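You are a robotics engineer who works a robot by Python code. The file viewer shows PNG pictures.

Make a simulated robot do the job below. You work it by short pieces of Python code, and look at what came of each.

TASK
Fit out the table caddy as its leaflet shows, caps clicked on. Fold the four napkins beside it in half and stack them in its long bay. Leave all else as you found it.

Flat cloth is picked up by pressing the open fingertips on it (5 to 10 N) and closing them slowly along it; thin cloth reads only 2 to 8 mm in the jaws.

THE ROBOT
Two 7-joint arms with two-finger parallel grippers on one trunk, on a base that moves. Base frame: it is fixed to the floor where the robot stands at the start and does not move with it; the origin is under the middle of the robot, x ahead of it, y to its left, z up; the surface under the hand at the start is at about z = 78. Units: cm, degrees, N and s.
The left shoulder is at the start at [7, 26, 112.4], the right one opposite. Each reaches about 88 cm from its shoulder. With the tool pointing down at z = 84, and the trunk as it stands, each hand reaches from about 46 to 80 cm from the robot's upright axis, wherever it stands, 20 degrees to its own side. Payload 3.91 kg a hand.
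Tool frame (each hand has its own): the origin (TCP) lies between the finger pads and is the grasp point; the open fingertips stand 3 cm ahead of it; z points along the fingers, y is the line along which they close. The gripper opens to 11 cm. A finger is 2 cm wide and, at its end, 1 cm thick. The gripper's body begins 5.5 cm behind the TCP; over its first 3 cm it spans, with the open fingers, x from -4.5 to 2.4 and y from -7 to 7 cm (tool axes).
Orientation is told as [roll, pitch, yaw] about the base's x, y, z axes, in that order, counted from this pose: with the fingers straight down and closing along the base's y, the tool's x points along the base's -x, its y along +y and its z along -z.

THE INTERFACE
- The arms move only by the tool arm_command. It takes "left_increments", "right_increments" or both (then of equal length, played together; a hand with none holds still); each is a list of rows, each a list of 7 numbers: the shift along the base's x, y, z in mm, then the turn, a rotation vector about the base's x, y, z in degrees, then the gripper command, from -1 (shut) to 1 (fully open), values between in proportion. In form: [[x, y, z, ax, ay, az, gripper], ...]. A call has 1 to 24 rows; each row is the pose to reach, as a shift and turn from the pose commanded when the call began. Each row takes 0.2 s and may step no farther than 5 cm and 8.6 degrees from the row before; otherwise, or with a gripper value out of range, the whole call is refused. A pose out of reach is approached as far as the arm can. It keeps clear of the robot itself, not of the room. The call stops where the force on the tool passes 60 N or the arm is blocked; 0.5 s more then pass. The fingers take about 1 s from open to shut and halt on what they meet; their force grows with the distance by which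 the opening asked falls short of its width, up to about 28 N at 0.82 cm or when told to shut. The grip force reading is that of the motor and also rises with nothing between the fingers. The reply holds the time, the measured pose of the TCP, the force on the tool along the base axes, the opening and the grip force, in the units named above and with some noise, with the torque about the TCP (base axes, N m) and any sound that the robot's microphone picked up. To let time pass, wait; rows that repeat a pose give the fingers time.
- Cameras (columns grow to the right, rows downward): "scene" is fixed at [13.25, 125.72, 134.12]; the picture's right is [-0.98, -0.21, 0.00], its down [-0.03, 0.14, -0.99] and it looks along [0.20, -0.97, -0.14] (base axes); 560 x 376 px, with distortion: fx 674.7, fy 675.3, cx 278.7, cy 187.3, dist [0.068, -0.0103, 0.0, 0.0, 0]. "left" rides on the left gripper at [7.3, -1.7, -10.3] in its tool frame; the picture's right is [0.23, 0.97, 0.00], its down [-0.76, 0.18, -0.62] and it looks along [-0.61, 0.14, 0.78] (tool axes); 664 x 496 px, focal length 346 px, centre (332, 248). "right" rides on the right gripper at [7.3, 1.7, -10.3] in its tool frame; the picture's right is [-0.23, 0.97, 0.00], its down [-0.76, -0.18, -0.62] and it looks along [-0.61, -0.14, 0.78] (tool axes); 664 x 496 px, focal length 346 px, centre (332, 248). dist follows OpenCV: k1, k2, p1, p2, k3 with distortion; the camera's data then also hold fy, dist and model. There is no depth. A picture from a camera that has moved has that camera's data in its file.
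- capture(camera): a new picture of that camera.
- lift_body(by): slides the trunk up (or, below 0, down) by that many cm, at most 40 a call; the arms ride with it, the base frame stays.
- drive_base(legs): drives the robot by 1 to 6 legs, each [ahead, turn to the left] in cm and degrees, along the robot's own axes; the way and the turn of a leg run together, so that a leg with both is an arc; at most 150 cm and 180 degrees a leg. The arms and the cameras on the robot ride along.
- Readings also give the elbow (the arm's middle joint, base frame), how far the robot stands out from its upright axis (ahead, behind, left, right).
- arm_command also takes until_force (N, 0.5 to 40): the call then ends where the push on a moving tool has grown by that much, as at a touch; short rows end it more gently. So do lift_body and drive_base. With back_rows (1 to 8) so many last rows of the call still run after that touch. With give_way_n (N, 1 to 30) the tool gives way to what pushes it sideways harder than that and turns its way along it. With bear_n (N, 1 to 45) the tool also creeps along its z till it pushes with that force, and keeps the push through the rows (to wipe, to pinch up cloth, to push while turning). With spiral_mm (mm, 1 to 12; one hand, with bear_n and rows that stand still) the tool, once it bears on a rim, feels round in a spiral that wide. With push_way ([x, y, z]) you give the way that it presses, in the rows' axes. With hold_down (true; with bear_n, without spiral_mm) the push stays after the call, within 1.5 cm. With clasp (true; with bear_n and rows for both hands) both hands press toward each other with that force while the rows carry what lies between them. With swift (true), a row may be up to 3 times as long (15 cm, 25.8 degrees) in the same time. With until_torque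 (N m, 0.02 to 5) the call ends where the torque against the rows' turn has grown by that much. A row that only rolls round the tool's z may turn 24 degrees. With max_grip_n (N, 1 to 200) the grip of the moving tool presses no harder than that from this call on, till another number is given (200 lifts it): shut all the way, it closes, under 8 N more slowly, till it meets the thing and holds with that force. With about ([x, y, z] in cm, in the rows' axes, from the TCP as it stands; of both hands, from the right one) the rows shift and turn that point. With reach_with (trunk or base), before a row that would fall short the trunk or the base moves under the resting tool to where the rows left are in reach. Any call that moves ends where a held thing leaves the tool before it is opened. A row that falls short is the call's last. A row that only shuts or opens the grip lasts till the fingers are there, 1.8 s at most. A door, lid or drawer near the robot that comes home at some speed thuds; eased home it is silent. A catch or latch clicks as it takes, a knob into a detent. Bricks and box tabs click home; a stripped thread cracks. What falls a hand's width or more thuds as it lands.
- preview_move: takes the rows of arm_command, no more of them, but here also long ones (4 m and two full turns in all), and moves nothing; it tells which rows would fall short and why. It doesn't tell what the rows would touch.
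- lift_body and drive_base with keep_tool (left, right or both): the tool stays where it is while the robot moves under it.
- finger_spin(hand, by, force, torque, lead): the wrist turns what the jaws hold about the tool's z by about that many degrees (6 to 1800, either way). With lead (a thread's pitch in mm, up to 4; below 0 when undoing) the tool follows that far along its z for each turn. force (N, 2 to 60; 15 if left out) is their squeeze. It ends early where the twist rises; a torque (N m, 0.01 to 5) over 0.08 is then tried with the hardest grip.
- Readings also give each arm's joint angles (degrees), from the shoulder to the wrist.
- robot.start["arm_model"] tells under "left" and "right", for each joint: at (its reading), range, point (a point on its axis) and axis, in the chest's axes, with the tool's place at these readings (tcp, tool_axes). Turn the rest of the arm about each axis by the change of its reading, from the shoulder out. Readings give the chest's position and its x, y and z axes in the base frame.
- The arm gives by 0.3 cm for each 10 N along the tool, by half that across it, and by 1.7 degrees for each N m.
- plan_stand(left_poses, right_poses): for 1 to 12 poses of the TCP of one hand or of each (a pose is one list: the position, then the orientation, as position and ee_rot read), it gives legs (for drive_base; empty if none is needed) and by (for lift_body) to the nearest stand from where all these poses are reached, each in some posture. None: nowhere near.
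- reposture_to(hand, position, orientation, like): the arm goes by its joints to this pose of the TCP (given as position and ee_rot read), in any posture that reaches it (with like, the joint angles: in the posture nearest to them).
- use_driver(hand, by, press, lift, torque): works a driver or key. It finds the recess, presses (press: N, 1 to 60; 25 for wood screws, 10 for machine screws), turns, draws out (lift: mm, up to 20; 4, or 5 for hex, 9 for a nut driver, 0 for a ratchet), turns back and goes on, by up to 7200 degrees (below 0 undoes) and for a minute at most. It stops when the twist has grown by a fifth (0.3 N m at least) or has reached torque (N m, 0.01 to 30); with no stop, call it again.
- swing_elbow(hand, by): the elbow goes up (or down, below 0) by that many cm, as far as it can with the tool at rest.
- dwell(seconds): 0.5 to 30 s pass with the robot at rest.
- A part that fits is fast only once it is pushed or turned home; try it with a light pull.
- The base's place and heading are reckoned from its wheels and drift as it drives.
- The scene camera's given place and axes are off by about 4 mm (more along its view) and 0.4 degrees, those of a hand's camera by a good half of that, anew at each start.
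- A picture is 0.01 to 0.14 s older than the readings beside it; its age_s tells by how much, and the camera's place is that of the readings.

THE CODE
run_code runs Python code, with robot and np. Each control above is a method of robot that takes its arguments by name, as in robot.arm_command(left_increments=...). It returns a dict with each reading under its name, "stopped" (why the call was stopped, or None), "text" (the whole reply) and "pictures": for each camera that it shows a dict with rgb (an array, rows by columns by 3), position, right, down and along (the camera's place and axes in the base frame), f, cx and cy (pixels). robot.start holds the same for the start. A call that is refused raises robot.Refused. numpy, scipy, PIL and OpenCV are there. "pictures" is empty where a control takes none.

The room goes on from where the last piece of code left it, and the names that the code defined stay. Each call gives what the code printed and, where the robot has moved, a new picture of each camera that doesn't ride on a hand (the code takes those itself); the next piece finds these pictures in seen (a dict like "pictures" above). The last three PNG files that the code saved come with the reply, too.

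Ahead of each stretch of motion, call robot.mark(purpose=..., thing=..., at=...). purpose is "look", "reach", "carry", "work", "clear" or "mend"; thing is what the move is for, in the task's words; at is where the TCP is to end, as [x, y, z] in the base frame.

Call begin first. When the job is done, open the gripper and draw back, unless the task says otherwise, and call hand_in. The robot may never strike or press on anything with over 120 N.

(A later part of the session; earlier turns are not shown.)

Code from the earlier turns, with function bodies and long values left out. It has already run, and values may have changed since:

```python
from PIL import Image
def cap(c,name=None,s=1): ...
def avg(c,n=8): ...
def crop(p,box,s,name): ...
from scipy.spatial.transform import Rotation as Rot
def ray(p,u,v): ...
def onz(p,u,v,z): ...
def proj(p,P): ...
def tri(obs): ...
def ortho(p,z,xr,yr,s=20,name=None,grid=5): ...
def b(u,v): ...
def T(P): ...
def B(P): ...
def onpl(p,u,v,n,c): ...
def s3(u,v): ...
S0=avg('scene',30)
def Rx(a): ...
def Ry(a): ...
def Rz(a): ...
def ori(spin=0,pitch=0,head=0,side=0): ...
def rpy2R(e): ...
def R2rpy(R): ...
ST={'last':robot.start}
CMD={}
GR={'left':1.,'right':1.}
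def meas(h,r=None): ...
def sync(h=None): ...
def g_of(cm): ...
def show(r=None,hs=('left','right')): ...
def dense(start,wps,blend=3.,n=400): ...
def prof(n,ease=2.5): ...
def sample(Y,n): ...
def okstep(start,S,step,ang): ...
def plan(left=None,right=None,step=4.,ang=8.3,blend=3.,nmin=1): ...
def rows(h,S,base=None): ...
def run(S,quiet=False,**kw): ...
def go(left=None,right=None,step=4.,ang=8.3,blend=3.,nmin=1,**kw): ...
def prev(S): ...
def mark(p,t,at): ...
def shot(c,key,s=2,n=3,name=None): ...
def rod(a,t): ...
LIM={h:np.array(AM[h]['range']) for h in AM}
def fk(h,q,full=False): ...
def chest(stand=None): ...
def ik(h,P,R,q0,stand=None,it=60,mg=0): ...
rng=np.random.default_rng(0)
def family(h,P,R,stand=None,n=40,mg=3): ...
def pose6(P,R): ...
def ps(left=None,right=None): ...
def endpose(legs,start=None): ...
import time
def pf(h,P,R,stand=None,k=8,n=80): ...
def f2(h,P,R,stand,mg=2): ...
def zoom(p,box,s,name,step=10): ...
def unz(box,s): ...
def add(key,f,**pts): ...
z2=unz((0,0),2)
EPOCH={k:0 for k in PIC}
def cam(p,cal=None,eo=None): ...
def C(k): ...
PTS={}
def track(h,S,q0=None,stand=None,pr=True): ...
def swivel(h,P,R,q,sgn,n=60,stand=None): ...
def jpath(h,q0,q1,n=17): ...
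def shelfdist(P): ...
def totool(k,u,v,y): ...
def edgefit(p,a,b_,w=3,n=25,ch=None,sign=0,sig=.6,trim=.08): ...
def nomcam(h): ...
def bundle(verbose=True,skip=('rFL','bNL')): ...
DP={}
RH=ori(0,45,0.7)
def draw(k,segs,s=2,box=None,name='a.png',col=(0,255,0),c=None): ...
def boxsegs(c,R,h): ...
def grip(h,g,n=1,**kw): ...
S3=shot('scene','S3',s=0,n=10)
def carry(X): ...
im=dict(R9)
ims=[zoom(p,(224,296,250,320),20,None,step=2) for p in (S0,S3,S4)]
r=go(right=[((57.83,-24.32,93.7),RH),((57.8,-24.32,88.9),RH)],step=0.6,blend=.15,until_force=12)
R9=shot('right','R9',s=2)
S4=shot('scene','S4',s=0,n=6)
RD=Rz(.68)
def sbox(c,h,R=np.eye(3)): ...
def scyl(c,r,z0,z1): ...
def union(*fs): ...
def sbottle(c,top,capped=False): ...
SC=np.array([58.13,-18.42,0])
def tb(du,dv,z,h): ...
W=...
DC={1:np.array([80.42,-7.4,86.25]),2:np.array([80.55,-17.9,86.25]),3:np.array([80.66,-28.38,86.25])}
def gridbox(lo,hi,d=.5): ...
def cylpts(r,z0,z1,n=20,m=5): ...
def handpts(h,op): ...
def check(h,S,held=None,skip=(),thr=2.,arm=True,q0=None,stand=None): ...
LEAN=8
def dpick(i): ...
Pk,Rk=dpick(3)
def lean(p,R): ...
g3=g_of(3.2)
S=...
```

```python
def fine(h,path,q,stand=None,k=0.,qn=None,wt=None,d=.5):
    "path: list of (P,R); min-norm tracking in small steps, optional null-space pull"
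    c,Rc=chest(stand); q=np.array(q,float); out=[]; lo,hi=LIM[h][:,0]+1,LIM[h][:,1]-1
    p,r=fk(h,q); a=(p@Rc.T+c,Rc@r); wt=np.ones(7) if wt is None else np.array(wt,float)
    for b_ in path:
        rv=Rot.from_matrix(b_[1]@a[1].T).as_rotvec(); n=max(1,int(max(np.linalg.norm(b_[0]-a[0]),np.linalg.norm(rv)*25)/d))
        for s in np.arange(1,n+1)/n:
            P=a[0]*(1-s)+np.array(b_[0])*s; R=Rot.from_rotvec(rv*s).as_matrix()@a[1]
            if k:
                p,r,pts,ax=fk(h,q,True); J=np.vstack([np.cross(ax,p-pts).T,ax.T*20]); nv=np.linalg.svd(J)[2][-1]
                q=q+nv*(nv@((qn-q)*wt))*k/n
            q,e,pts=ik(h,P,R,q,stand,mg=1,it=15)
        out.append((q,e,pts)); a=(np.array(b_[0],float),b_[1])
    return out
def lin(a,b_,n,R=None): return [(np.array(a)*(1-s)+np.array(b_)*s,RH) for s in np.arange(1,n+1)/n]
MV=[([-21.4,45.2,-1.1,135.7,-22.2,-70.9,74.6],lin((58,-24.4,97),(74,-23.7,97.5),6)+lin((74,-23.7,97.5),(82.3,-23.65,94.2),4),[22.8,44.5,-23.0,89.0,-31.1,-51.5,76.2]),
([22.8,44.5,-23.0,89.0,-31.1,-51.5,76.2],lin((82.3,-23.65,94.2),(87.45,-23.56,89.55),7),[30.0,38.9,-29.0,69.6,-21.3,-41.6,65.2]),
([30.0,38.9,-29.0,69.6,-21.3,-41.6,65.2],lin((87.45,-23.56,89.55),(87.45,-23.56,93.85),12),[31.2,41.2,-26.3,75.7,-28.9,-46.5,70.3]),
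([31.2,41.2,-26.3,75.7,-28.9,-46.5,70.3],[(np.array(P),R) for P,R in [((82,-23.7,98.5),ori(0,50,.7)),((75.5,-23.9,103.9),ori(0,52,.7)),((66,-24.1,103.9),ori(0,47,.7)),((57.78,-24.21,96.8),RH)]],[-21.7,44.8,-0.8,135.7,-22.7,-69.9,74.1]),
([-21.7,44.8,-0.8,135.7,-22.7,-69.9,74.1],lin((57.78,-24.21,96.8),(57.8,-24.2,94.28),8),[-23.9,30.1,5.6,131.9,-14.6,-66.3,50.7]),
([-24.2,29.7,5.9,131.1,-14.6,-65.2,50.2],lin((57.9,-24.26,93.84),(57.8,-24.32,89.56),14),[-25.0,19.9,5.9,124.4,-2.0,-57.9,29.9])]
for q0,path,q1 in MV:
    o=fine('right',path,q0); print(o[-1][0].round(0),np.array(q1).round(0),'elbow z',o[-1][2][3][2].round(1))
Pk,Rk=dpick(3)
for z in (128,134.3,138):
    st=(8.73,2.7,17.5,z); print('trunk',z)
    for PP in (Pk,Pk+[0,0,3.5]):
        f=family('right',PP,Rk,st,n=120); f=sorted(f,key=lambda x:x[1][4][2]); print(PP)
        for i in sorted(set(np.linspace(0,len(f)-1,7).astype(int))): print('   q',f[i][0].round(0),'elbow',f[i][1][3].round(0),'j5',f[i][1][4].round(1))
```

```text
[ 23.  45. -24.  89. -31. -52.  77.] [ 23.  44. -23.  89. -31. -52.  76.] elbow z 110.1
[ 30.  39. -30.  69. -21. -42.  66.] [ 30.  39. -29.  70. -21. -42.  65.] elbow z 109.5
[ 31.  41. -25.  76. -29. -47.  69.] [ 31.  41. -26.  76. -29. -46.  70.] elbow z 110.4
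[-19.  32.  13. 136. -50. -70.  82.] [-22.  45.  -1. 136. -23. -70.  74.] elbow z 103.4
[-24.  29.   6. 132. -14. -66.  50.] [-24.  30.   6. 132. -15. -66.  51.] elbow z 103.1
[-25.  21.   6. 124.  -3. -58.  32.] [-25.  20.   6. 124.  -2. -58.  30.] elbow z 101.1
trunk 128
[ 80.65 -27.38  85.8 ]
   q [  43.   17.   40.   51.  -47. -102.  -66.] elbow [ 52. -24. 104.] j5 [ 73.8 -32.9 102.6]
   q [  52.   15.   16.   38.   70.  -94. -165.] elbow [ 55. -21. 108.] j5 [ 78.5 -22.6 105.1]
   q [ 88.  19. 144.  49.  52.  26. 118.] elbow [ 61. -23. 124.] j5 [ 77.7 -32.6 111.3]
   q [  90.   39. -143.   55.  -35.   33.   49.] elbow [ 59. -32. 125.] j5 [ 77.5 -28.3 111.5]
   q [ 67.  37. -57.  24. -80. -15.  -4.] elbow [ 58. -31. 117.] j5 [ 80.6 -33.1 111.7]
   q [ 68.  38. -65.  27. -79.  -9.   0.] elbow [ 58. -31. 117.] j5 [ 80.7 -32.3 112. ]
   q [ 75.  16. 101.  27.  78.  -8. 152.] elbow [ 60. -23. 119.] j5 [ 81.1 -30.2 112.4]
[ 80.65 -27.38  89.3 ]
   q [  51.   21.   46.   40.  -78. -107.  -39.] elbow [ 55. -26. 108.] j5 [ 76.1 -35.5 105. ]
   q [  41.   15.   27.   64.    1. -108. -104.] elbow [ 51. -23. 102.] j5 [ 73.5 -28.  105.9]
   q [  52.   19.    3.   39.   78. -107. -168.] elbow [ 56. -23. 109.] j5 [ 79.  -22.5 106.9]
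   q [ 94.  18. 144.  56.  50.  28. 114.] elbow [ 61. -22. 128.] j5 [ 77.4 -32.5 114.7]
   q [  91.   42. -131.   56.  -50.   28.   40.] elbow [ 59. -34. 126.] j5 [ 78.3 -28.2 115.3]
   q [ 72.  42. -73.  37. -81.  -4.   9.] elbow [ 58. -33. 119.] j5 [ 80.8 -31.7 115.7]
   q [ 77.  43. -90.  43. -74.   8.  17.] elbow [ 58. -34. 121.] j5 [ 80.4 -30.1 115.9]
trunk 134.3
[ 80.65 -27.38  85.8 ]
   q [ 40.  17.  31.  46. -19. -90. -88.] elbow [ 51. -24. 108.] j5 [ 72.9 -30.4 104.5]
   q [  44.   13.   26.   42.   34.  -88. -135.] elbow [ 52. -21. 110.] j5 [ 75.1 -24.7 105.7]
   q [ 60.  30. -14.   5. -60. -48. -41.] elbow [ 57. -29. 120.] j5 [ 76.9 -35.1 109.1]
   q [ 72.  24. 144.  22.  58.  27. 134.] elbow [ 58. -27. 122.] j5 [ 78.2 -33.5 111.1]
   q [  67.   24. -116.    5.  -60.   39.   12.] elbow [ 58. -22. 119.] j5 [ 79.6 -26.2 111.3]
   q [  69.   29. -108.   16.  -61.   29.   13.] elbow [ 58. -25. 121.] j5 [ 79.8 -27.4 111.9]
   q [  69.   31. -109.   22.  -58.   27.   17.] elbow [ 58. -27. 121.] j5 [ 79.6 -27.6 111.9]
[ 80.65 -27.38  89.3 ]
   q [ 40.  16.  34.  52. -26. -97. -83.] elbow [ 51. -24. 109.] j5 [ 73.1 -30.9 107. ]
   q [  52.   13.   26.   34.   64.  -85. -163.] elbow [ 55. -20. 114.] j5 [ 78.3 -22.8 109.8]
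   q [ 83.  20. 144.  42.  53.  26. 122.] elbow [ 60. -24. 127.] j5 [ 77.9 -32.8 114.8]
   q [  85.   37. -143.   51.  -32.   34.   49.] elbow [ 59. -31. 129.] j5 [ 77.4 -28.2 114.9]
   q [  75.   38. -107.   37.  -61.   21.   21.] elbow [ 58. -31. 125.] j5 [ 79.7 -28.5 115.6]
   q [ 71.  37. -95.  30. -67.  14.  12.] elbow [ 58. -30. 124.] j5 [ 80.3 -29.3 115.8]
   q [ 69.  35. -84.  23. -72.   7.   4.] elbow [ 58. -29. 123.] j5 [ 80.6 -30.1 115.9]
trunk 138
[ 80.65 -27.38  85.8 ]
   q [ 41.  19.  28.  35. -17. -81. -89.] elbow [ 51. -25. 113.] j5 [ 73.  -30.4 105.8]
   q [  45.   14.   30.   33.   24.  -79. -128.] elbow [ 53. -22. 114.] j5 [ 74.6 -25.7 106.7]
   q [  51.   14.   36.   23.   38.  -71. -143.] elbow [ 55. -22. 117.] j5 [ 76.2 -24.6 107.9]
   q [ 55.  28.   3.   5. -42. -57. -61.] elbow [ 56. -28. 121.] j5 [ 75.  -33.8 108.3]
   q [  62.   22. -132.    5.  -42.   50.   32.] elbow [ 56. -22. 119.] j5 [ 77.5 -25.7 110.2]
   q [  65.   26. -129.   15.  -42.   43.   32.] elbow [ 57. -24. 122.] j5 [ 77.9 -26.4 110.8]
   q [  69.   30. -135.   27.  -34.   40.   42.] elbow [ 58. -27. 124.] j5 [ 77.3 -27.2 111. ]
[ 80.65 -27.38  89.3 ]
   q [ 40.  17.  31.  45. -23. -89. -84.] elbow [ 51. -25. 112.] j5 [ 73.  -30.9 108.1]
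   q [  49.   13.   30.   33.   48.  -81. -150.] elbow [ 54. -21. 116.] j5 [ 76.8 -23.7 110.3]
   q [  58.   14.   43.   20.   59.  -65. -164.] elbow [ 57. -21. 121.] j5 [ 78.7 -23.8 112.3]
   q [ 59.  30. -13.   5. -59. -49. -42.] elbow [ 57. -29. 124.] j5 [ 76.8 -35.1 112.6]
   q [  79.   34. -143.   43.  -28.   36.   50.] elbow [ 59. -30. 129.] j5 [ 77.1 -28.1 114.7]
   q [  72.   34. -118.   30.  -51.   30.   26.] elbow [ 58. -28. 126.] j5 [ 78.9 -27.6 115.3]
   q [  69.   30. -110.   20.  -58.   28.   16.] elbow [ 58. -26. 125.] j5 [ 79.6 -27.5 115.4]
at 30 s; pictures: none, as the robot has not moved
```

```python
HP={}
def hp(h,op):
    k=(h,round(op*2)/2)
    if k not in HP:
        d=handpts(h,k[1]); d['body']=d['body'][::2]; HP[k]=d
    return HP[k]
def evalpath(h,start,wps,q0,stand=None,held=None,skip=(),n=22,blend=1.5,marg=1.3,amarg=2.,verbose=False,ends=(0,0),only=None):
    Y=dense(start,wps,blend); ix=np.linspace(0,len(Y)-1,n).round().astype(int); Y=Y[ix]
    Rs=Rot.from_quat(Y[:,3:7]).as_matrix(); path=[(Y[i,:3],Rs[i]) for i in range(n)]
    o=fine(h,path[1:],q0,stand,d=1.2); cost=0; info={}
    parts={}
    for i in range(ends[0],n-ends[1]):
        d=dict(hp(h,held[1] if held else (Y[i,7]+1)*5.5))
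        if held: d['held']=held[0]
        for k,X in d.items(): parts.setdefault(k,[]).append(X@Rs[i].T+Y[i,:3])
    for k in parts:
        X=np.vstack(parts[k])
        for w,f in W.items():
            if w in skip or (k,w) in skip or (only and w not in only): continue
            d=f(X).min()
            if d<marg: cost+=10*(marg-d)**2
            if d<2.5: info[k+'/'+w]=round(float(d),1)
    pts=np.array([x[2] for x in o])
    for k,X,r in (('wrist',pts[:,5],5.5),('j5',pts[:,4],5.8),('fore',np.vstack([pts[:,3]*(1-s)+pts[:,4]*s for s in(.3,.6,.8)]),4.5),('elbow',pts[:,3],7.5)):
        for w,f in W.items():
            if only and w not in only: continue
            d=f(X).min()-r
            if d<amarg: cost+=10*(amarg-d)**2
            if d<5: info[k+'/'+w]=round(float(d),1)
    qs=np.array([q0]+[x[0] for x in o]); err=max(x[1] for x in o)
    lm=np.minimum(qs[1:]-LIM[h][:,0],LIM[h][:,1]-qs[1:]).min(0); cost+=(np.maximum(0,np.array([8,8,8,8,10,3,8])-lm)**2).sum()*.05
    L=np.linalg.norm(np.diff(Y[:,:3],axis=0),axis=1).sum(); JT=np.abs(np.diff(qs,axis=0)).sum(); JS=np.abs(np.diff(qs,axis=0)).max()
    cost+=10*max(0,err-.05)+.05*L+.004*JT+.03*max(0,JS-18)
    if verbose:
        print('cost %.1f len %.0f jt %.0f jstep %.0f err %.2f'%(cost,L,JT,JS,err),'limit margin',lm.round(0),info)
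        for i in np.linspace(0,n-2,7).astype(int): print('   ',path[i+1][0].round(1),o[i][0].round(0),'elb',o[i][2][3].round(0),'j5',o[i][2][4].round(0))
    return cost,o[-1][0]
def search(f,x0,sd,tmax=40,lo=None,hi=None):
    x=np.array(x0,float); sd=np.array(sd,float); c=f(x); t=time.time(); k=0
    while time.time()-t<tmax:
        m=rng.random(len(x))<.4; y=x+sd*m*rng.normal(size=len(x))*rng.choice([.3,1.]); k+=1
        if lo is not None: y=np.clip(y,lo,hi)
        cy=f(y)
        if cy<c: x,c=y,cy
    print('evals',k,'cost',round(c,2),x.round(1)); return x
qn=np.array(ST['last']['right_joint angles'])
def dpick(i,sg=1):
    R=Rz(90*sg+.68)@ori(0,LEAN); return DC[i]+RD@[0,1.0*sg,-.45],R
def mk(x,i,sg):
    Pk,Rk=dpick(i,sg)
    return [(np.array([54.7,-24.3,92.8]),RH,g_of(4.2))]+[(x[5*j:5*j+3],lean(x[5*j+3],Rz(x[5*j+4])@ori(0,LEAN*abs(x[5*j+4])/90)),g3) for j in range(3)]+[(Pk+[0,0,4.2],Rk,g3)]
st0=(CMD['right'][0],RH,g_of(4.2)); only=('shelf','red','yellow','green','blue','long','handle','d1','d2','d3','wall')
for sg in(1,-1):
    x0=[56,-29,96,45,0, 70,-28,96,42,25*sg, 78.5,-27.5,93,25,60*sg]
    t=time.time(); evalpath('right',st0,mk(np.array(x0,float),3,sg),qn,verbose=True,ends=(3,0),only=only); print(time.time()-t)
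```

```text
cost 703.2 len 36 jt 614 jstep 24 err 0.02 limit margin [ 33.  44. 101.   9.   6.  52.  97.] {'fing/yellow': 1.9, 'fing/handle': 0.6, 'fing/d3': 1.6, 'wrist/shelf': 3.3, 'j5/shelf': -4.2, 'fore/shelf': -3.6}
    [ 55.6 -24.3  91.9] [-28.  21.   7. 131.  -4. -61.  33.] elb [ 14. -38. 102.] j5 [ 36. -28. 104.]
    [ 58.5 -28.8  96. ] [-29.  50.   5. 132. -21. -61.  72.] elb [ 23. -51. 112.] j5 [ 41. -36. 111.]
    [ 68.  -28.1  96. ] [ -5.  56.  -7. 118. -37. -56.  71.] elb [ 34. -49. 113.] j5 [ 52. -35. 113.]
    [ 74.3 -27.7  94.5] [ 15.  54. -16. 100. -54. -46.  57.] elb [ 41. -46. 113.] j5 [ 61. -35. 114.]
    [ 78.2 -27.5  93.1] [ 29.  51. -24.  84. -63. -40.  40.] elb [ 46. -43. 114.] j5 [ 67. -35. 115.]
    [ 79.4 -27.5  91.8] [ 41.  47. -30.  66. -73. -32.  25.] elb [ 50. -40. 116.] j5 [ 73. -35. 116.]
    [ 80.6 -27.4  90. ] [ 66.  33. -46.  12. -76. -25. -16.] elb [ 58. -29. 123.] j5 [ 80. -34. 115.]
0.1125946044921875
cost 59.0 len 36 jt 537 jstep 19 err 0.01 limit margin [ 33.  44. 139.   9.   2.  36.  14.] {'fing/yellow': 0.1, 'fing/handle': 0.6, 'fing/d3': 1.6, 'wrist/shelf': 3.3, 'j5/shelf': 0.2, 'fore/shelf': 2.2}
    [ 55.6 -24.3  91.9] [-28.  21.   7. 131.  -4. -61.  33.] elb [ 14. -38. 102.] j5 [ 36. -28. 104.]
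    [ 58.4 -28.8  96. ] [-29.  50.   5. 132. -20. -62.  80.] elb [ 23. -50. 112.] j5 [ 41. -35. 111.]
    [ 67.8 -28.2  96. ] [ -6.  52.  -4. 118. -40. -59. 112.] elb [ 33. -48. 111.] j5 [ 52. -35. 113.]
    [ 74.2 -27.8  94.5] [ 13.  42.  -3. 101. -65. -63. 136.] elb [ 40. -41. 108.] j5 [ 61. -33. 113.]
    [ 78.  -27.5  93.2] [ 24.  36.  -0.  84. -72. -66. 146.] elb [ 44. -37. 108.] j5 [ 67. -33. 113.]
    [ 79.4 -28.2  91.8] [ 35.  31.   2.  66. -82. -74. 156.] elb [ 49. -33. 110.] j5 [ 72. -33. 113.]
    [ 80.7 -29.4  90. ] [ 49.  29.   1.  34. -70. -79. 153.] elb [ 55. -30. 115.] j5 [ 77. -33. 111.]
0.11080765724182129
at 30 s; pictures: none, as the robot has not moved
```

```python
c0,Rc0=chest(); hd0=np.degrees(np.arctan2(Rc0[1,0],Rc0[0,0])); print(c0,hd0)
Pr=np.array([54.9,-24.3,92.6]); qr=fine('right',[(Pr,RH)],qn)[-1][0]
def mk2(x,i,sg):
    Pk,Rk=dpick(i,sg)
    return [(x[5*j:5*j+3],lean(x[5*j+3],Rz(x[5*j+4])@ori(0,LEAN*abs(x[5*j+4])/90)),g3) for j in range(2)]+[(Pk+[0,0,4.2],Rk,g3)]
RES={}
for up in(4.6,):
  stn=(c0[0],c0[1],hd0,c0[2]+up); s0=(Pr+[0,0,up],RH,g_of(4.2))
  for sg in(1,-1):
    f=lambda x: evalpath('right',s0,mk2(x,3,sg),qr,stn,only=only,n=18)[0]
    x=search(f,[68,-26,97,42,25*sg,78,-27.5,93,25,60*sg],[2,2,1.5,8,15]*2,35)
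    RES[sg]=(x,evalpath('right',s0,mk2(x,3,sg),qr,stn,only=only,verbose=True)[1])
```

```text
[  8.71   2.69 134.3 ] 17.4
evals 275 cost 3.44 [ 66.6 -18.2  97.9  49.1  10.3  79.2 -25.3  90.8  11.9  -3.3]
cost 3.5 len 32 jt 484 jstep 13 err 0.02 limit margin [ 44.  29. 114.  15.  36.  28. 113.] {'fing/green': 2.0, 'fing/handle': 1.4, 'fing/d2': 2.4, 'fing/d3': 1.4, 'wrist/shelf': 3.4, 'j5/shelf': 2.5, 'fore/shelf': 3.4}
    [ 58.6 -22.4  97.4] [-22.  17.   6. 129.   0. -64.  22.] elb [ 17. -34. 104.] j5 [ 38. -25. 108.]
    [ 68.5 -19.3  96.8] [ -3.  12.   5. 114.   2. -69.   7.] elb [ 27. -27. 102.] j5 [ 48. -21. 108.]
    [ 75.6 -23.3  92.8] [ 17.   7.  23.  89. -13. -85.   7.] elb [ 38. -21. 104.] j5 [ 61. -24. 108.]
    [ 79.5 -25.7  90.6] [ 29.  12.  28.  66. -22. -87.  -6.] elb [ 45. -23. 108.] j5 [ 68. -28. 108.]
    [ 79.8 -26.2  90.4] [ 33.  14.  32.  59. -34. -87. -21.] elb [ 47. -24. 110.] j5 [ 70. -30. 108.]
    [ 80.2 -26.7  90.2] [ 37.  18.  32.  49. -44. -85. -35.] elb [ 49. -26. 112.] j5 [ 71. -33. 109.]
    [ 80.6 -27.4  90. ] [ 44.  24.  23.  32. -48. -79. -59.] elb [ 53. -28. 116.] j5 [ 74. -34. 110.]
evals 344 cost 2.5 [ 63.2 -24.6  98.   45.6 -41.9  77.3 -26.   92.1  34.1 -76.3]
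cost 2.5 len 29 jt 265 jstep 10 err 0.01 limit margin [ 38.  34. 133.  13.  79.  26.  90.] {'fing/yellow': 1.6, 'fing/green': 1.8, 'fing/handle': 1.3, 'fing/d3': 1.6, 'wrist/shelf': 4.1, 'j5/shelf': 4.0}
    [ 56.  -24.3  97.3] [-28.  22.   7. 131.  -4. -63.  39.] elb [ 15. -38. 106.] j5 [ 36. -28. 109.]
    [ 59.2 -24.4  97.6] [-22.  21.   7. 128.  -4. -63.  53.] elb [ 17. -36. 105.] j5 [ 39. -28. 109.]
    [ 62.4 -24.5  97.9] [-17.  18.   9. 124.  -4. -64.  64.] elb [ 20. -34. 104.] j5 [ 41. -27. 108.]
    [ 70.1 -25.3  95.1] [ -2.  13.  12. 109.  -2. -68.  74.] elb [ 27. -28. 102.] j5 [ 50. -25. 107.]
    [ 76.6 -26.   92.4] [ 10.  11.  14.  91.   2. -68.  79.] elb [ 35. -25. 103.] j5 [ 58. -24. 106.]
    [ 78.7 -27.4  91.3] [ 20.  14.  13.  78.   4. -80.  80.] elb [ 41. -25. 106.] j5 [ 64. -24. 107.]
    [ 80.7 -29.4  90. ] [ 37.  18.  10.  49.   5. -89.  82.] elb [ 50. -25. 112.] j5 [ 73. -26. 109.]
at 30 s; pictures: none, as the robot has not moved
```

```python
stn=(c0[0],c0[1],hd0,c0[2]+4.6)
SL={1:-10.72,2:-18.35,3:-25.95}
def slotc(i): return np.array([62.3+(-18.4-SL[i])*np.tan(np.radians(.68)),SL[i]-.04,86.25])
def dplace(i): return slotc(i)+RD@[1.0,0,-.45],Rz(.68)@ori(0,LEAN)
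def dheld(i,sg):
    Pk,Rk=dpick(i,sg); X=gridbox((-.27,-3.76,-6.9),(.27,3.76,0),.7)@RD.T+DC[i]; return (X-Pk)@Rk,.54
def mkc(x,i,sg,j=None):
    Pk,Rk=dpick(i,sg); Pp,Rp=dplace(j or i)
    return [(x[5*k:5*k+3],lean(x[5*k+3],Rz(x[5*k+4])@ori(0,LEAN*abs(x[5*k+4])/90)),-1) for k in range(3)]+[(Pp+[0,0,7.9],lean(2,Rp),-1)]
allw=('shelf','red','yellow','green','blue','long','handle','d1','d2','d3','wall','tray')
qpre=RES[-1][1]; Pk,Rk=dpick(3,-1)
qg=fine('right',[(Pk,Rk),(Pk+[0,0,3.5],Rk)],qpre,stn); print([x[0].round(0) for x in qg],qg[0][1],qg[1][2][4])
ow=[w for w in allw if w!='d3']; s1=(Pk+[0,0,3.5],Rk,-1)
f=lambda x: evalpath('right',s1,mkc(x,3,-1),qg[1][0],stn,held=dheld(3,-1),only=ow,n=20,ends=(0,1))[0]
xc=search(f,[78.5,-27.5,93,28,-65, 73,-26,96.5,38,-25, 66,-26,96,25,0],[2,1.5,1.2,8,15]*3,50)
_,qh=evalpath('right',s1,mkc(xc,3,-1),qg[1][0],stn,held=dheld(3,-1),only=ow,verbose=True)
Pp,Rp=dplace(3)
for x in fine('right',[(Pp+[0,0,7.3],Rp),(Pp+[0,0,5],Rp),(Pp,Rp)],qh,stn): print(x[0].round(0),round(x[1],2),x[2][3].round(0))
```

```text
[array([ 40.,  18.,  10.,  37.,   5., -79.,  83.]), array([ 37.,  18.,  10.,  47.,   5., -87.,  82.])] 0.01707664066827464 [ 72.94 -25.77 108.34]
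evals 373 cost 2.27 [ 77.  -27.2  94.2  28.  -83.8  72.5 -27.1  97.1  21.2 -71.9  69.9 -26.5  96.   17.2 -23.1]
cost 11.2 len 22 jt 299 jstep 12 err 0.01 limit margin [ 79.  18. 103.  37.  53.   8.  90.] {'held/yellow': 1.3, 'held/green': 1.8, 'held/long': 0.6, 'held/handle': 0.7, 'held/d2': 1.5, 'wrist/shelf': 2.6, 'j5/shelf': 4.6}
    [ 80.  -28.9  90.3] [ 32.  17.  12.  59.   6. -88.  82.] elb [ 47. -25. 110.] j5 [ 70. -25. 108.]
    [ 77.8 -27.6  93.2] [ 19.  13.  15.  84.   6. -83.  81.] elb [ 40. -25. 105.] j5 [ 63. -24. 108.]
    [ 73.6 -27.1  96.4] [ 13.  10.  19.  99.  -0. -90.  74.] elb [ 36. -24. 104.] j5 [ 59. -25. 110.]
    [ 71.5 -26.9  96.7] [ 14.   6.  27. 102. -10. -94.  53.] elb [ 36. -22. 103.] j5 [ 57. -26. 111.]
    [ 70.6 -26.7  96.3] [ 15.   3.  33. 102. -18. -96.  38.] elb [ 36. -20. 103.] j5 [ 57. -26. 111.]
    [ 69.1 -26.4  95.7] [ 16.  -0.  38. 103. -24. -99.  23.] elb [ 36. -18. 103.] j5 [ 56. -27. 110.]
    [ 63.4 -26.   93.7] [  14.   -5.   44.  107.  -31. -107.    3.] elb [ 33. -16. 103.] j5 [ 53. -26. 109.]
[  14.   -4.   43.  105.  -31. -108.    3.] 0.0 [ 34. -16. 103.]
[  12.   -3.   42.  102.  -32. -103.    6.] 0.01 [ 33. -17. 102.]
[  8.   0.  37.  94. -31. -94.  11.] 0.01 [ 31. -20. 102.]
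at 30 s; pictures: none, as the robot has not moved
```

```python
mark('clear','handle divider of the table caddy',Pr)
sync('right'); grip('right',g_of(3.8),quiet=True)
go(right=[(Pr,RH,g_of(4.2))],step=2.5)
Pk,Rk=dpick(3,-1)
mark('reach','short divider of the table caddy',Pk)
r=robot.lift_body(by=4.6); ST['last']=r; CMD['right']=(Pr+[0,0,4.6],RH); sync('left'); show(r,('right',)); print(T(r['chest position']))
x=RES[-1][0].copy(); wps=mk2(x,3,-1)
evalpath('right',(CMD['right'][0],RH,GR['right']),wps,np.array(r['right_joint angles']),only=only,verbose=True)
S=plan(right=wps,blend=1.5,step=3.5); prev(S)
shot('right','R10',s=2); EPOCH['R10']=1
```

```text
t 32.4 stopped: None
  right uvz [ 54.8  -24.39  92.57] rpy [ -0.3 -45.    0.8] F [-0.2  -0.38  0.5 ] M [0.03 0.02 0.05] open 4.14 grip 0.0 elbow [ 13.43 -37.5  102.1 ] q [-29.3, 20.7, 7.1, 132.6, -2.9, -62.5, 32.0]
  | right joints allow a turn about the tool's z of: [140.0, -200.0]
t 33.7 stopped: None
  right uvz [ 54.83 -24.4   97.12] rpy [ -0.3 -45.    0.8] F [-0.44  0.39  0.2 ] M [-0.04 -0.02 -0.02] open 4.14 grip 0.0 elbow [ 13.58 -37.98 106.9 ] q [-29.4, 21.7, 6.1, 132.5, -1.5, -62.4, 32.0]
[  8.72   2.7  138.92]
cost 2.5 len 29 jt 269 jstep 10 err 0.01 limit margin [ 38.  35. 133.  13.  80.  26.  88.] {'fing/yellow': 1.6, 'fing/green': 1.8, 'fing/handle': 1.3, 'fing/d3': 1.6, 'wrist/shelf': 4.1, 'j5/shelf': 4.0}
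    [ 56.  -24.3  97.3] [-28.  23.   6. 131.  -2. -63.  39.] elb [ 15. -38. 107.] j5 [ 36. -28. 109.]
    [ 59.2 -24.4  97.6] [-23.  22.   6. 128.  -3. -63.  54.] elb [ 17. -37. 106.] j5 [ 39. -28. 109.]
    [ 62.4 -24.5  97.9] [-17.  19.   8. 124.  -3. -64.  65.] elb [ 20. -34. 104.] j5 [ 41. -27. 108.]
    [ 70.1 -25.3  95.1] [ -3.  14.  11. 109.  -3. -68.  75.] elb [ 27. -29. 102.] j5 [ 50. -25. 107.]
    [ 76.6 -26.   92.4] [ 10.  12.  14.  92.   1. -68.  80.] elb [ 35. -25. 103.] j5 [ 58. -24. 106.]
    [ 78.7 -27.4  91.3] [ 20.  14.  13.  78.   3. -80.  82.] elb [ 41. -25. 106.] j5 [ 64. -25. 107.]
    [ 80.7 -29.4  90. ] [ 37.  18.  10.  49.   4. -89.  84.] elb [ 50. -25. 112.] j5 [ 73. -26. 109.]
17 rows: every row is in reach
at 34 s; pictures: scene, R10.png
```

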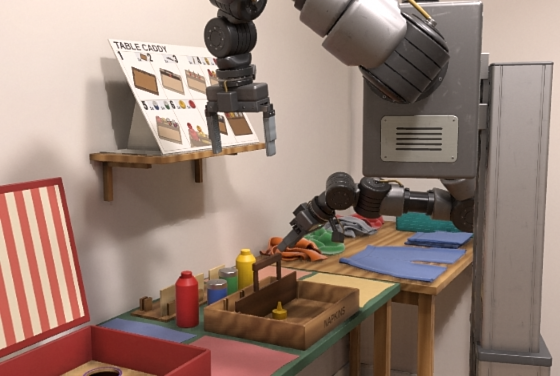

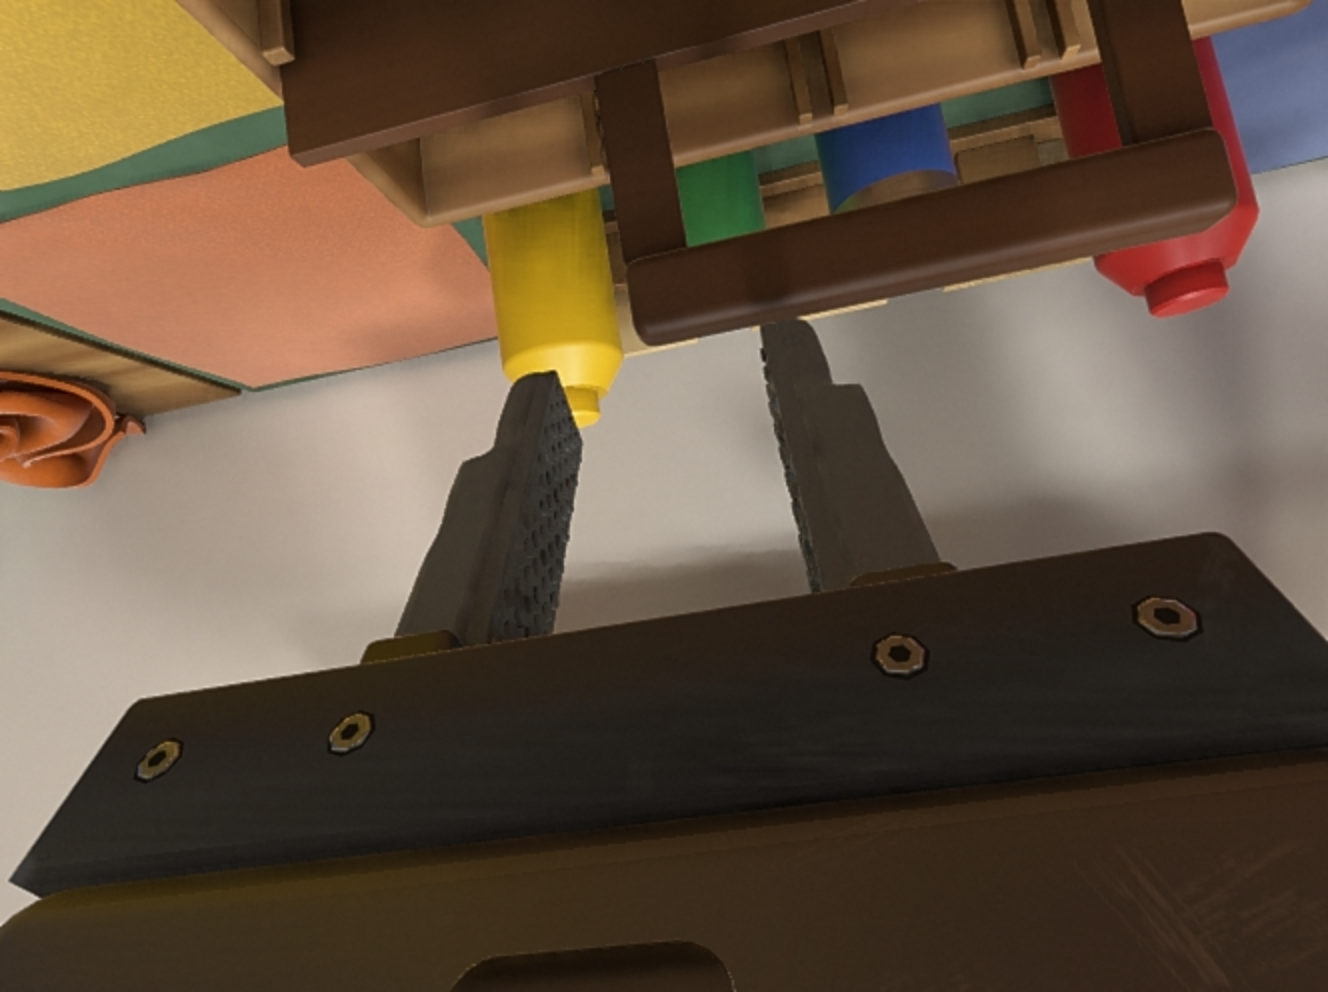

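```python
c=C('R10')
for n,uv in dict(s3r=(598,169),s2r=(806,118),s2l=(840,107),s1r=(1030,62),s1l=(1070,49),ribRn=(279,57)).items(): print(n,onz(c,*z2(*uv),84.15),PTS.get(n))
for n,uv in dict(DRf=(291,158),DRb=(306,166),midf=(720,42),midb=(725,54)).items(): print(n,onz(c,*z2(*uv),86.62))
r=run(S); print(T(r['chest position']))
def armpts(h):
    c,Rc=chest(); return fk(h,ST['last'][h+'_joint angles'],True)[2]@Rc.T+c
print('j5,wrist',armpts('right')[4:6])
R11=shot('right','R11',s=2); EPOCH['R11']=1
```

```text
s3r [ 66.   -26.57  84.15] [ 65.9  -26.55  84.11]
s2r [ 65.99 -18.91  84.15] [ 65.8  -18.95  84.09]
s2l [ 65.84 -17.74  84.15] [ 65.8  -17.72  84.1 ]
s1r [ 65.93 -11.35  84.15] None
s1l [ 65.76 -10.13  84.15] None
ribRn [ 57.82 -33.31  84.15] [ 57.62 -33.31  84.31]
DRf [ 58.4  -33.64  86.62]
DRb [ 58.83 -33.51  86.62]
midf [ 58.3  -21.87  86.62]
midb [ 58.74 -21.77  86.62]
t 37.6 stopped: None
  right uvz [ 80.53 -29.46  89.96] rpy [ -0.1  -7.5 -89.1] F [ 0.22 -0.04  0.2 ] M [0.   0.02 0.  ] open 3.15 grip 0.1 elbow [ 49.68 -24.78 112.1 ] q [36.8, 18.3, 11.1, 49.4, 2.6, -89.1, 83.9]
  | right joints allow a turn about the tool's z of: [150.0, -330.0]
[  8.73   2.7  138.92]
j5,wrist [[ 72.76 -26.23 108.79]
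 [ 80.49 -26.94 108.75]]
at 38 s; pictures: scene, R11.png
```

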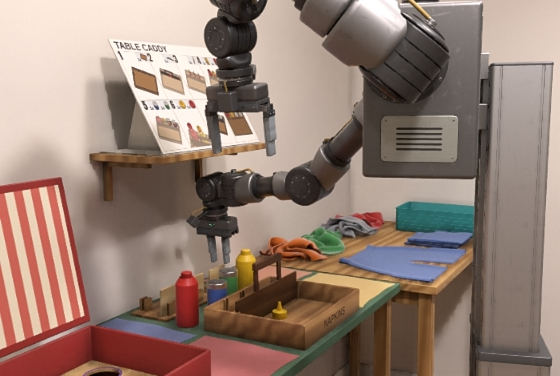

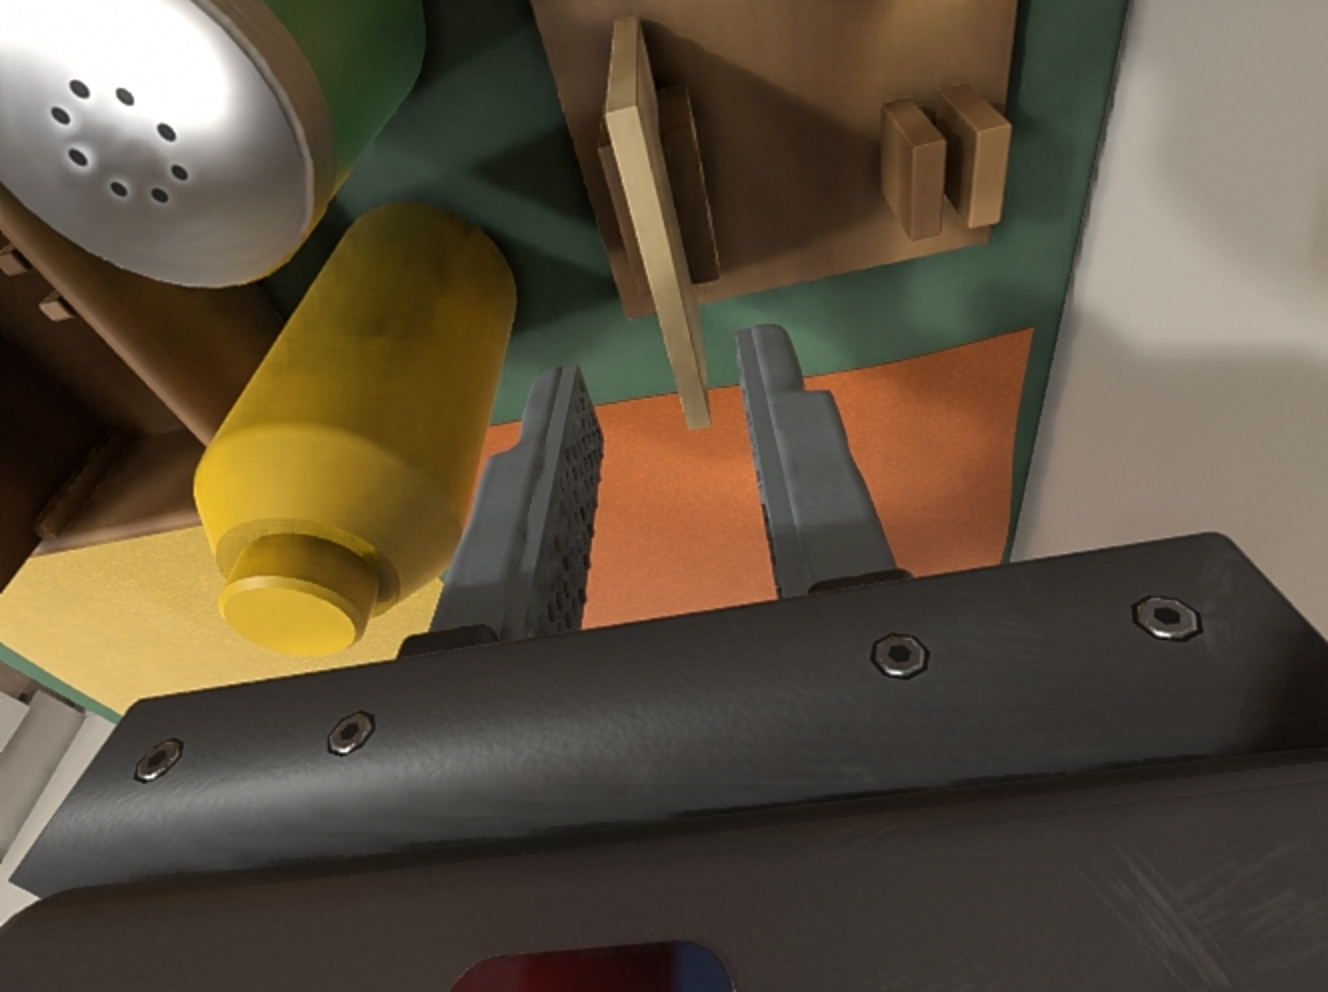

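```python
gd=np.mean([(79,89),(125,97),(166,132),(179,172),(159,195),(119,189),(78,157),(60,115)],0)
add('R11',z2,d3l=(620,108),d3r=(700,428.5),green=tuple(gd),yneck=(291,614),s3r=(57,307))
add('R10',z2,s3r=(598,169),s2r=(806,118),s2l=(840,107),s1r=(1030,62),s1l=(1070,49),ribRn=(279,57),rneck=(1187,295))
bundle(verbose=['d3l','d3r','d2l','d2r','d1l','d1r','green','yneck','rneck','s3r','s3l','s2r','s2l','s1r','s1l','ribRn','ribRf','ribLn','ribLf'])
print(DP['R11'],DP['R10'])
c=C('R11')
for uv in [(606,110),(633,105),(690,430),(710,427)]: print(onz(c,*z2(*uv),PTS['d3l'][2]))
print('bottom',onpl(c,*z2(626,19),np.array([0,1.,0]),PTS['d3l'][1]))
zoom(R11,(280,0,380,230),5,'a.png');
```

```text
rms 0.28 CAL {'left': array([ 0.16,  0.2 , -0.13,  0.19, -0.11, -0.14]), 'right': array([-0.06,  0.15, -0.04, -0.13, -0.06, -0.07]), 'scene': array([-0.3 , -0.18, -0.94,  0.31,  0.02,  0.36])} EOFF {0: array([-0.18,  0.02,  0.01]), 1: array([0., 0., 0.])} finger [0.95 2.48]
outliers [('R10', 'rneck', [-0.0, 1.8])]
d1l [80.56 -3.55 86.02]; d1r [ 80.61 -11.19  86.17]; d2l [ 80.62 -14.15  86.19]; d2r [ 80.78 -21.7   86.12]; d3l [ 80.75 -24.67  86.18]; d3r [ 80.83 -32.25  86.08]; green [ 73.25 -22.99  87.85]; ribLf [58.65 -3.53 83.98]; ribLn [57.41 -3.61 84.07]; ribRf [ 59.02 -33.28  84.09]; ribRn [ 57.72 -33.33  84.12]; rneck [72.96 -4.24 91.36]; s1l [ 65.78 -10.12  84.05]; s1r [ 65.76 -11.44  84.18]; s2l [ 65.9  -17.74  84.01]; s2r [ 65.89 -18.97  84.04]; s3l [ 66.   -25.36  83.98]; s3r [ 66.02 -26.59  84.  ]; yneck [ 72.53 -30.63  91.38]
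[-0.05  0.03 -0.04 -0.01 -0.03 -0.07] [-0.02 -0.04 -0.04  0.05 -0.02  0.04]
[ 80.57 -24.66  86.18]
[ 81.04 -24.68  86.18]
[ 80.65 -32.16  86.18]
[ 81.15 -32.18  86.18]
bottom [ 80.85 -24.67  79.83]
at 38 s; pictures: a.png
```

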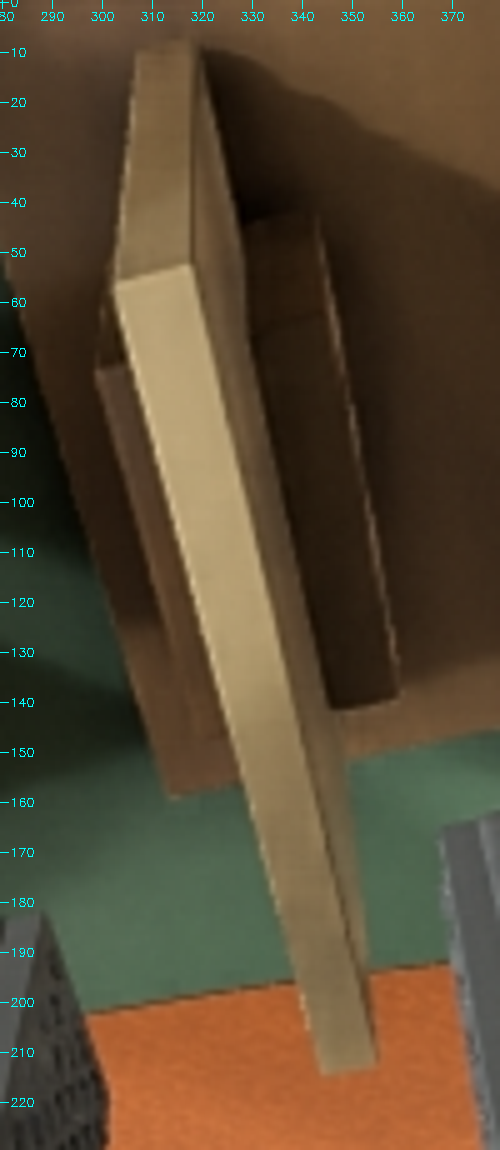

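```python
DC[3]=np.array([80.82,-28.43,86.17]); DC[2]=np.array([80.71,-17.92,86.17]); DC[1]=np.array([80.59,-7.38,86.17])
Pk,Rk=dpick(3,-1)
go(right=[(Pk+[0,0,2.5],Rk),(Pk,Rk,g_of(2.6))],step=1.8,blend=1)
grip('right',-1)
R12=shot('right','R12',s=2); EPOCH['R12']=1
Pp,Rp=dplace(3); mark('carry','short divider of the table caddy',Pp)
r=go(right=[(Pk+[0,0,3.5],Rk)],step=1.5,until_force=6)
R13=shot('right','R13',s=2); EPOCH['R13']=1
print(armpts('right')[4:6])
```

```text
t 38.9 stopped: None
  right uvz [ 80.73 -29.55  85.66] rpy [ -0.1  -7.5 -89.1] F [-0.22  0.04  0.2 ] M [-0.01 -0.03  0.02] open 2.77 grip 0.0 elbow [ 51.11 -24.33 113.5 ] q [40.0, 18.3, 10.4, 35.7, 2.8, -78.3, 83.9]
  | right joints allow a turn about the tool's z of: [130.0, -300.0]
t 39.6 stopped: None
  right uvz [ 80.77 -29.56  85.64] rpy [ -0.1  -7.5 -89.1] F [-0.03  0.1   0.3 ] M [-0.01 -0.03  0.02] open 0.52 grip 27.6 elbow [ 51.11 -24.33 113.6 ] q [40.1, 18.4, 10.4, 35.5, 2.8, -78.2, 83.9]
  | right joints allow a turn about the tool's z of: [130.0, -300.0]
t 41.5 stopped: None
  right uvz [ 80.7  -29.59  89.14] rpy [ -0.1  -7.6 -89.1] F [ 0.09 -0.29 -0.2 ] M [0.02 0.01 0.  ] open 0.52 grip 27.4 elbow [ 49.97 -24.69 112.4 ] q [37.6, 18.3, 11.0, 46.7, 3.5, -87.0, 83.0]
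  | right joints allow a turn about the tool's z of: [150.0, -320.0]
[[ 73.   -26.19 108.33]
 [ 80.7  -27.06 108.04]]
at 41 s; pictures: scene, R12.png, R13.png
```

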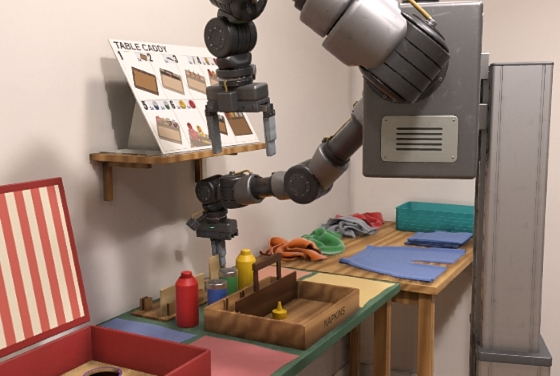

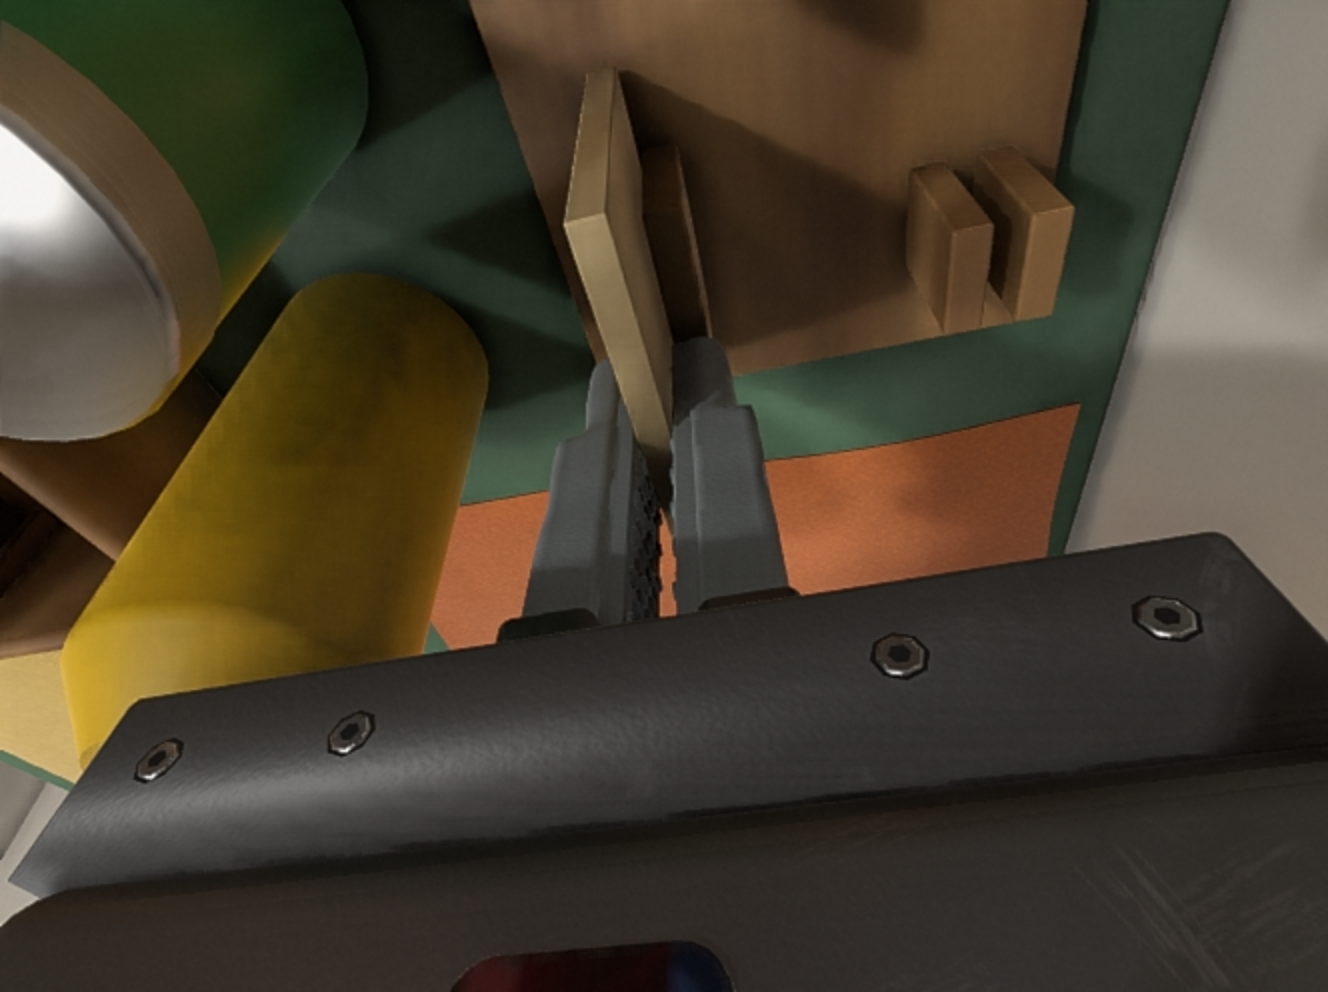

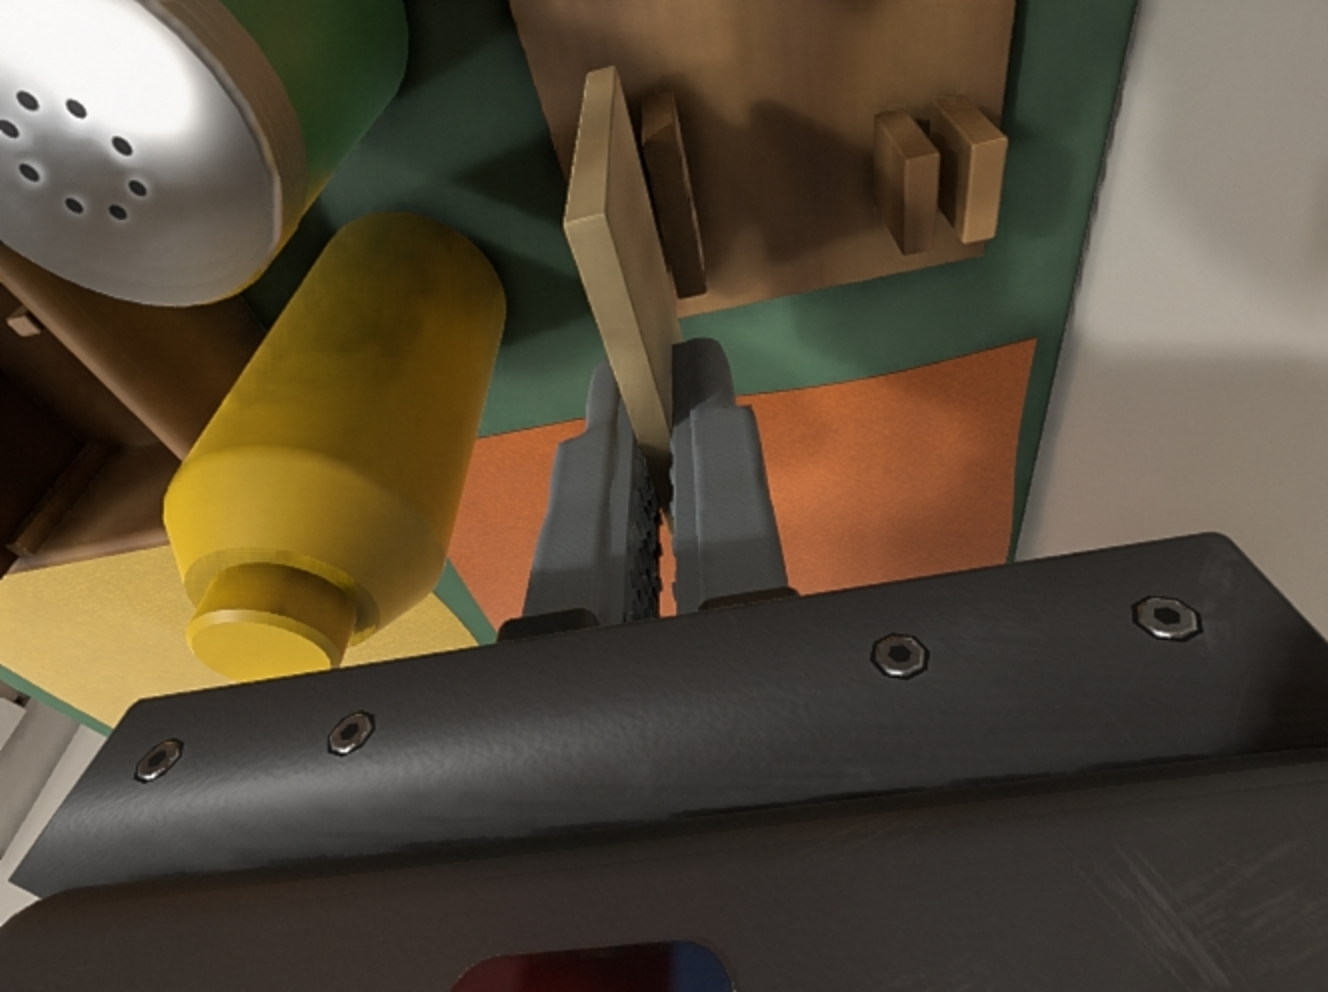

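```python
SLOT={3:np.array([62.44,-26.01,86.17]),2:np.array([62.34,-18.39,86.17]),1:np.array([62.25,-10.8,86.17])}
def placepose(i,j,sg,gp):
    Q=Rz(-90*sg); return SLOT[j]+Q@(gp[0]-DC[i]),Q@gp[1]
def heldpts(i,gp): return (gridbox((-.25,-3.76,-6.9),(.25,3.76,0),.7)@RD.T+DC[i]-gp[0])@gp[1],.52
GP=R12['pose']; Pp,Rp=placepose(3,3,-1,GP); HE=heldpts(3,GP); print(Pp,R2rpy(Rp))
sync('right'); del W['d3']; allw=tuple(w for w in allw if w!='d3')
def mkc(x,Pp,Rp): return [(x[5*k:5*k+3],lean(x[5*k+3],Rz(x[5*k+4])@ori(0,LEAN*abs(x[5*k+4])/90)),-1) for k in range(3)]+[(Pp+[.55,0,8.2],Rp,-1)]
s1=(*CMD['right'],-1); qn=np.array(ST['last']['right_joint angles'])
f=lambda x: evalpath('right',s1,mkc(x,Pp,Rp),qn,held=HE,only=allw,n=24,ends=(0,2))[0]
xc=search(f,xc,[1.5,1,1,6,12]*3,30)
evalpath('right',s1,mkc(xc,Pp,Rp),qn,held=HE,only=allw,verbose=True,n=30)
S=plan(right=mkc(xc,Pp,Rp),blend=1.5,step=3); prev(S)
```

```text
[ 63.57 -26.06  85.64] [-0.1 -7.5  0.9]
evals 252 cost 2.16 [ 76.9 -27.4  94.4  23.8 -84.9  72.2 -26.2  96.5  19.3 -71.2  68.4 -25.7  95.7  15.9 -23.8]
cost 4.6 len 21 jt 284 jstep 10 err 0.02 limit margin [ 79.  20. 105.  39.  54.   6.  89.] {'fing/yellow': 2.4, 'held/yellow': 1.5, 'held/green': 1.1, 'held/long': 1.1, 'held/handle': 0.9, 'held/d2': 1.7, 'wrist/shelf': 2.1, 'j5/shelf': 4.5}
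    [ 80.1 -29.2  90. ] [ 33.  17.  12.  57.   4. -88.  83.] elb [ 48. -25. 110.] j5 [ 71. -26. 108.]
    [ 77.6 -27.8  93.4] [ 20.  14.  15.  83.   5. -86.  82.] elb [ 41. -25. 106.] j5 [ 64. -25. 109.]
    [ 72.3 -26.3  96.4] [ 13.  10.  19. 100.  -3. -94.  72.] elb [ 36. -24. 103.] j5 [ 58. -25. 111.]
    [ 70.6 -26.   96.2] [ 13.   5.  26. 103. -11. -96.  53.] elb [ 35. -21. 103.] j5 [ 57. -25. 111.]
    [ 69.4 -25.9  95.9] [ 14.   2.  32. 104. -18. -98.  38.] elb [ 35. -19. 103.] j5 [ 56. -26. 110.]
    [ 67.3 -25.8  95.2] [  15.   -2.   38.  105.  -24. -102.   19.] elb [ 35. -17. 103.] j5 [ 55. -26. 110.]
    [ 64.1 -26.1  93.8] [  15.   -3.   42.  105.  -30. -109.    3.] elb [ 35. -16. 103.] j5 [ 55. -27. 109.]
16 rows: every row is in reach
at 41 s; pictures: scene
```

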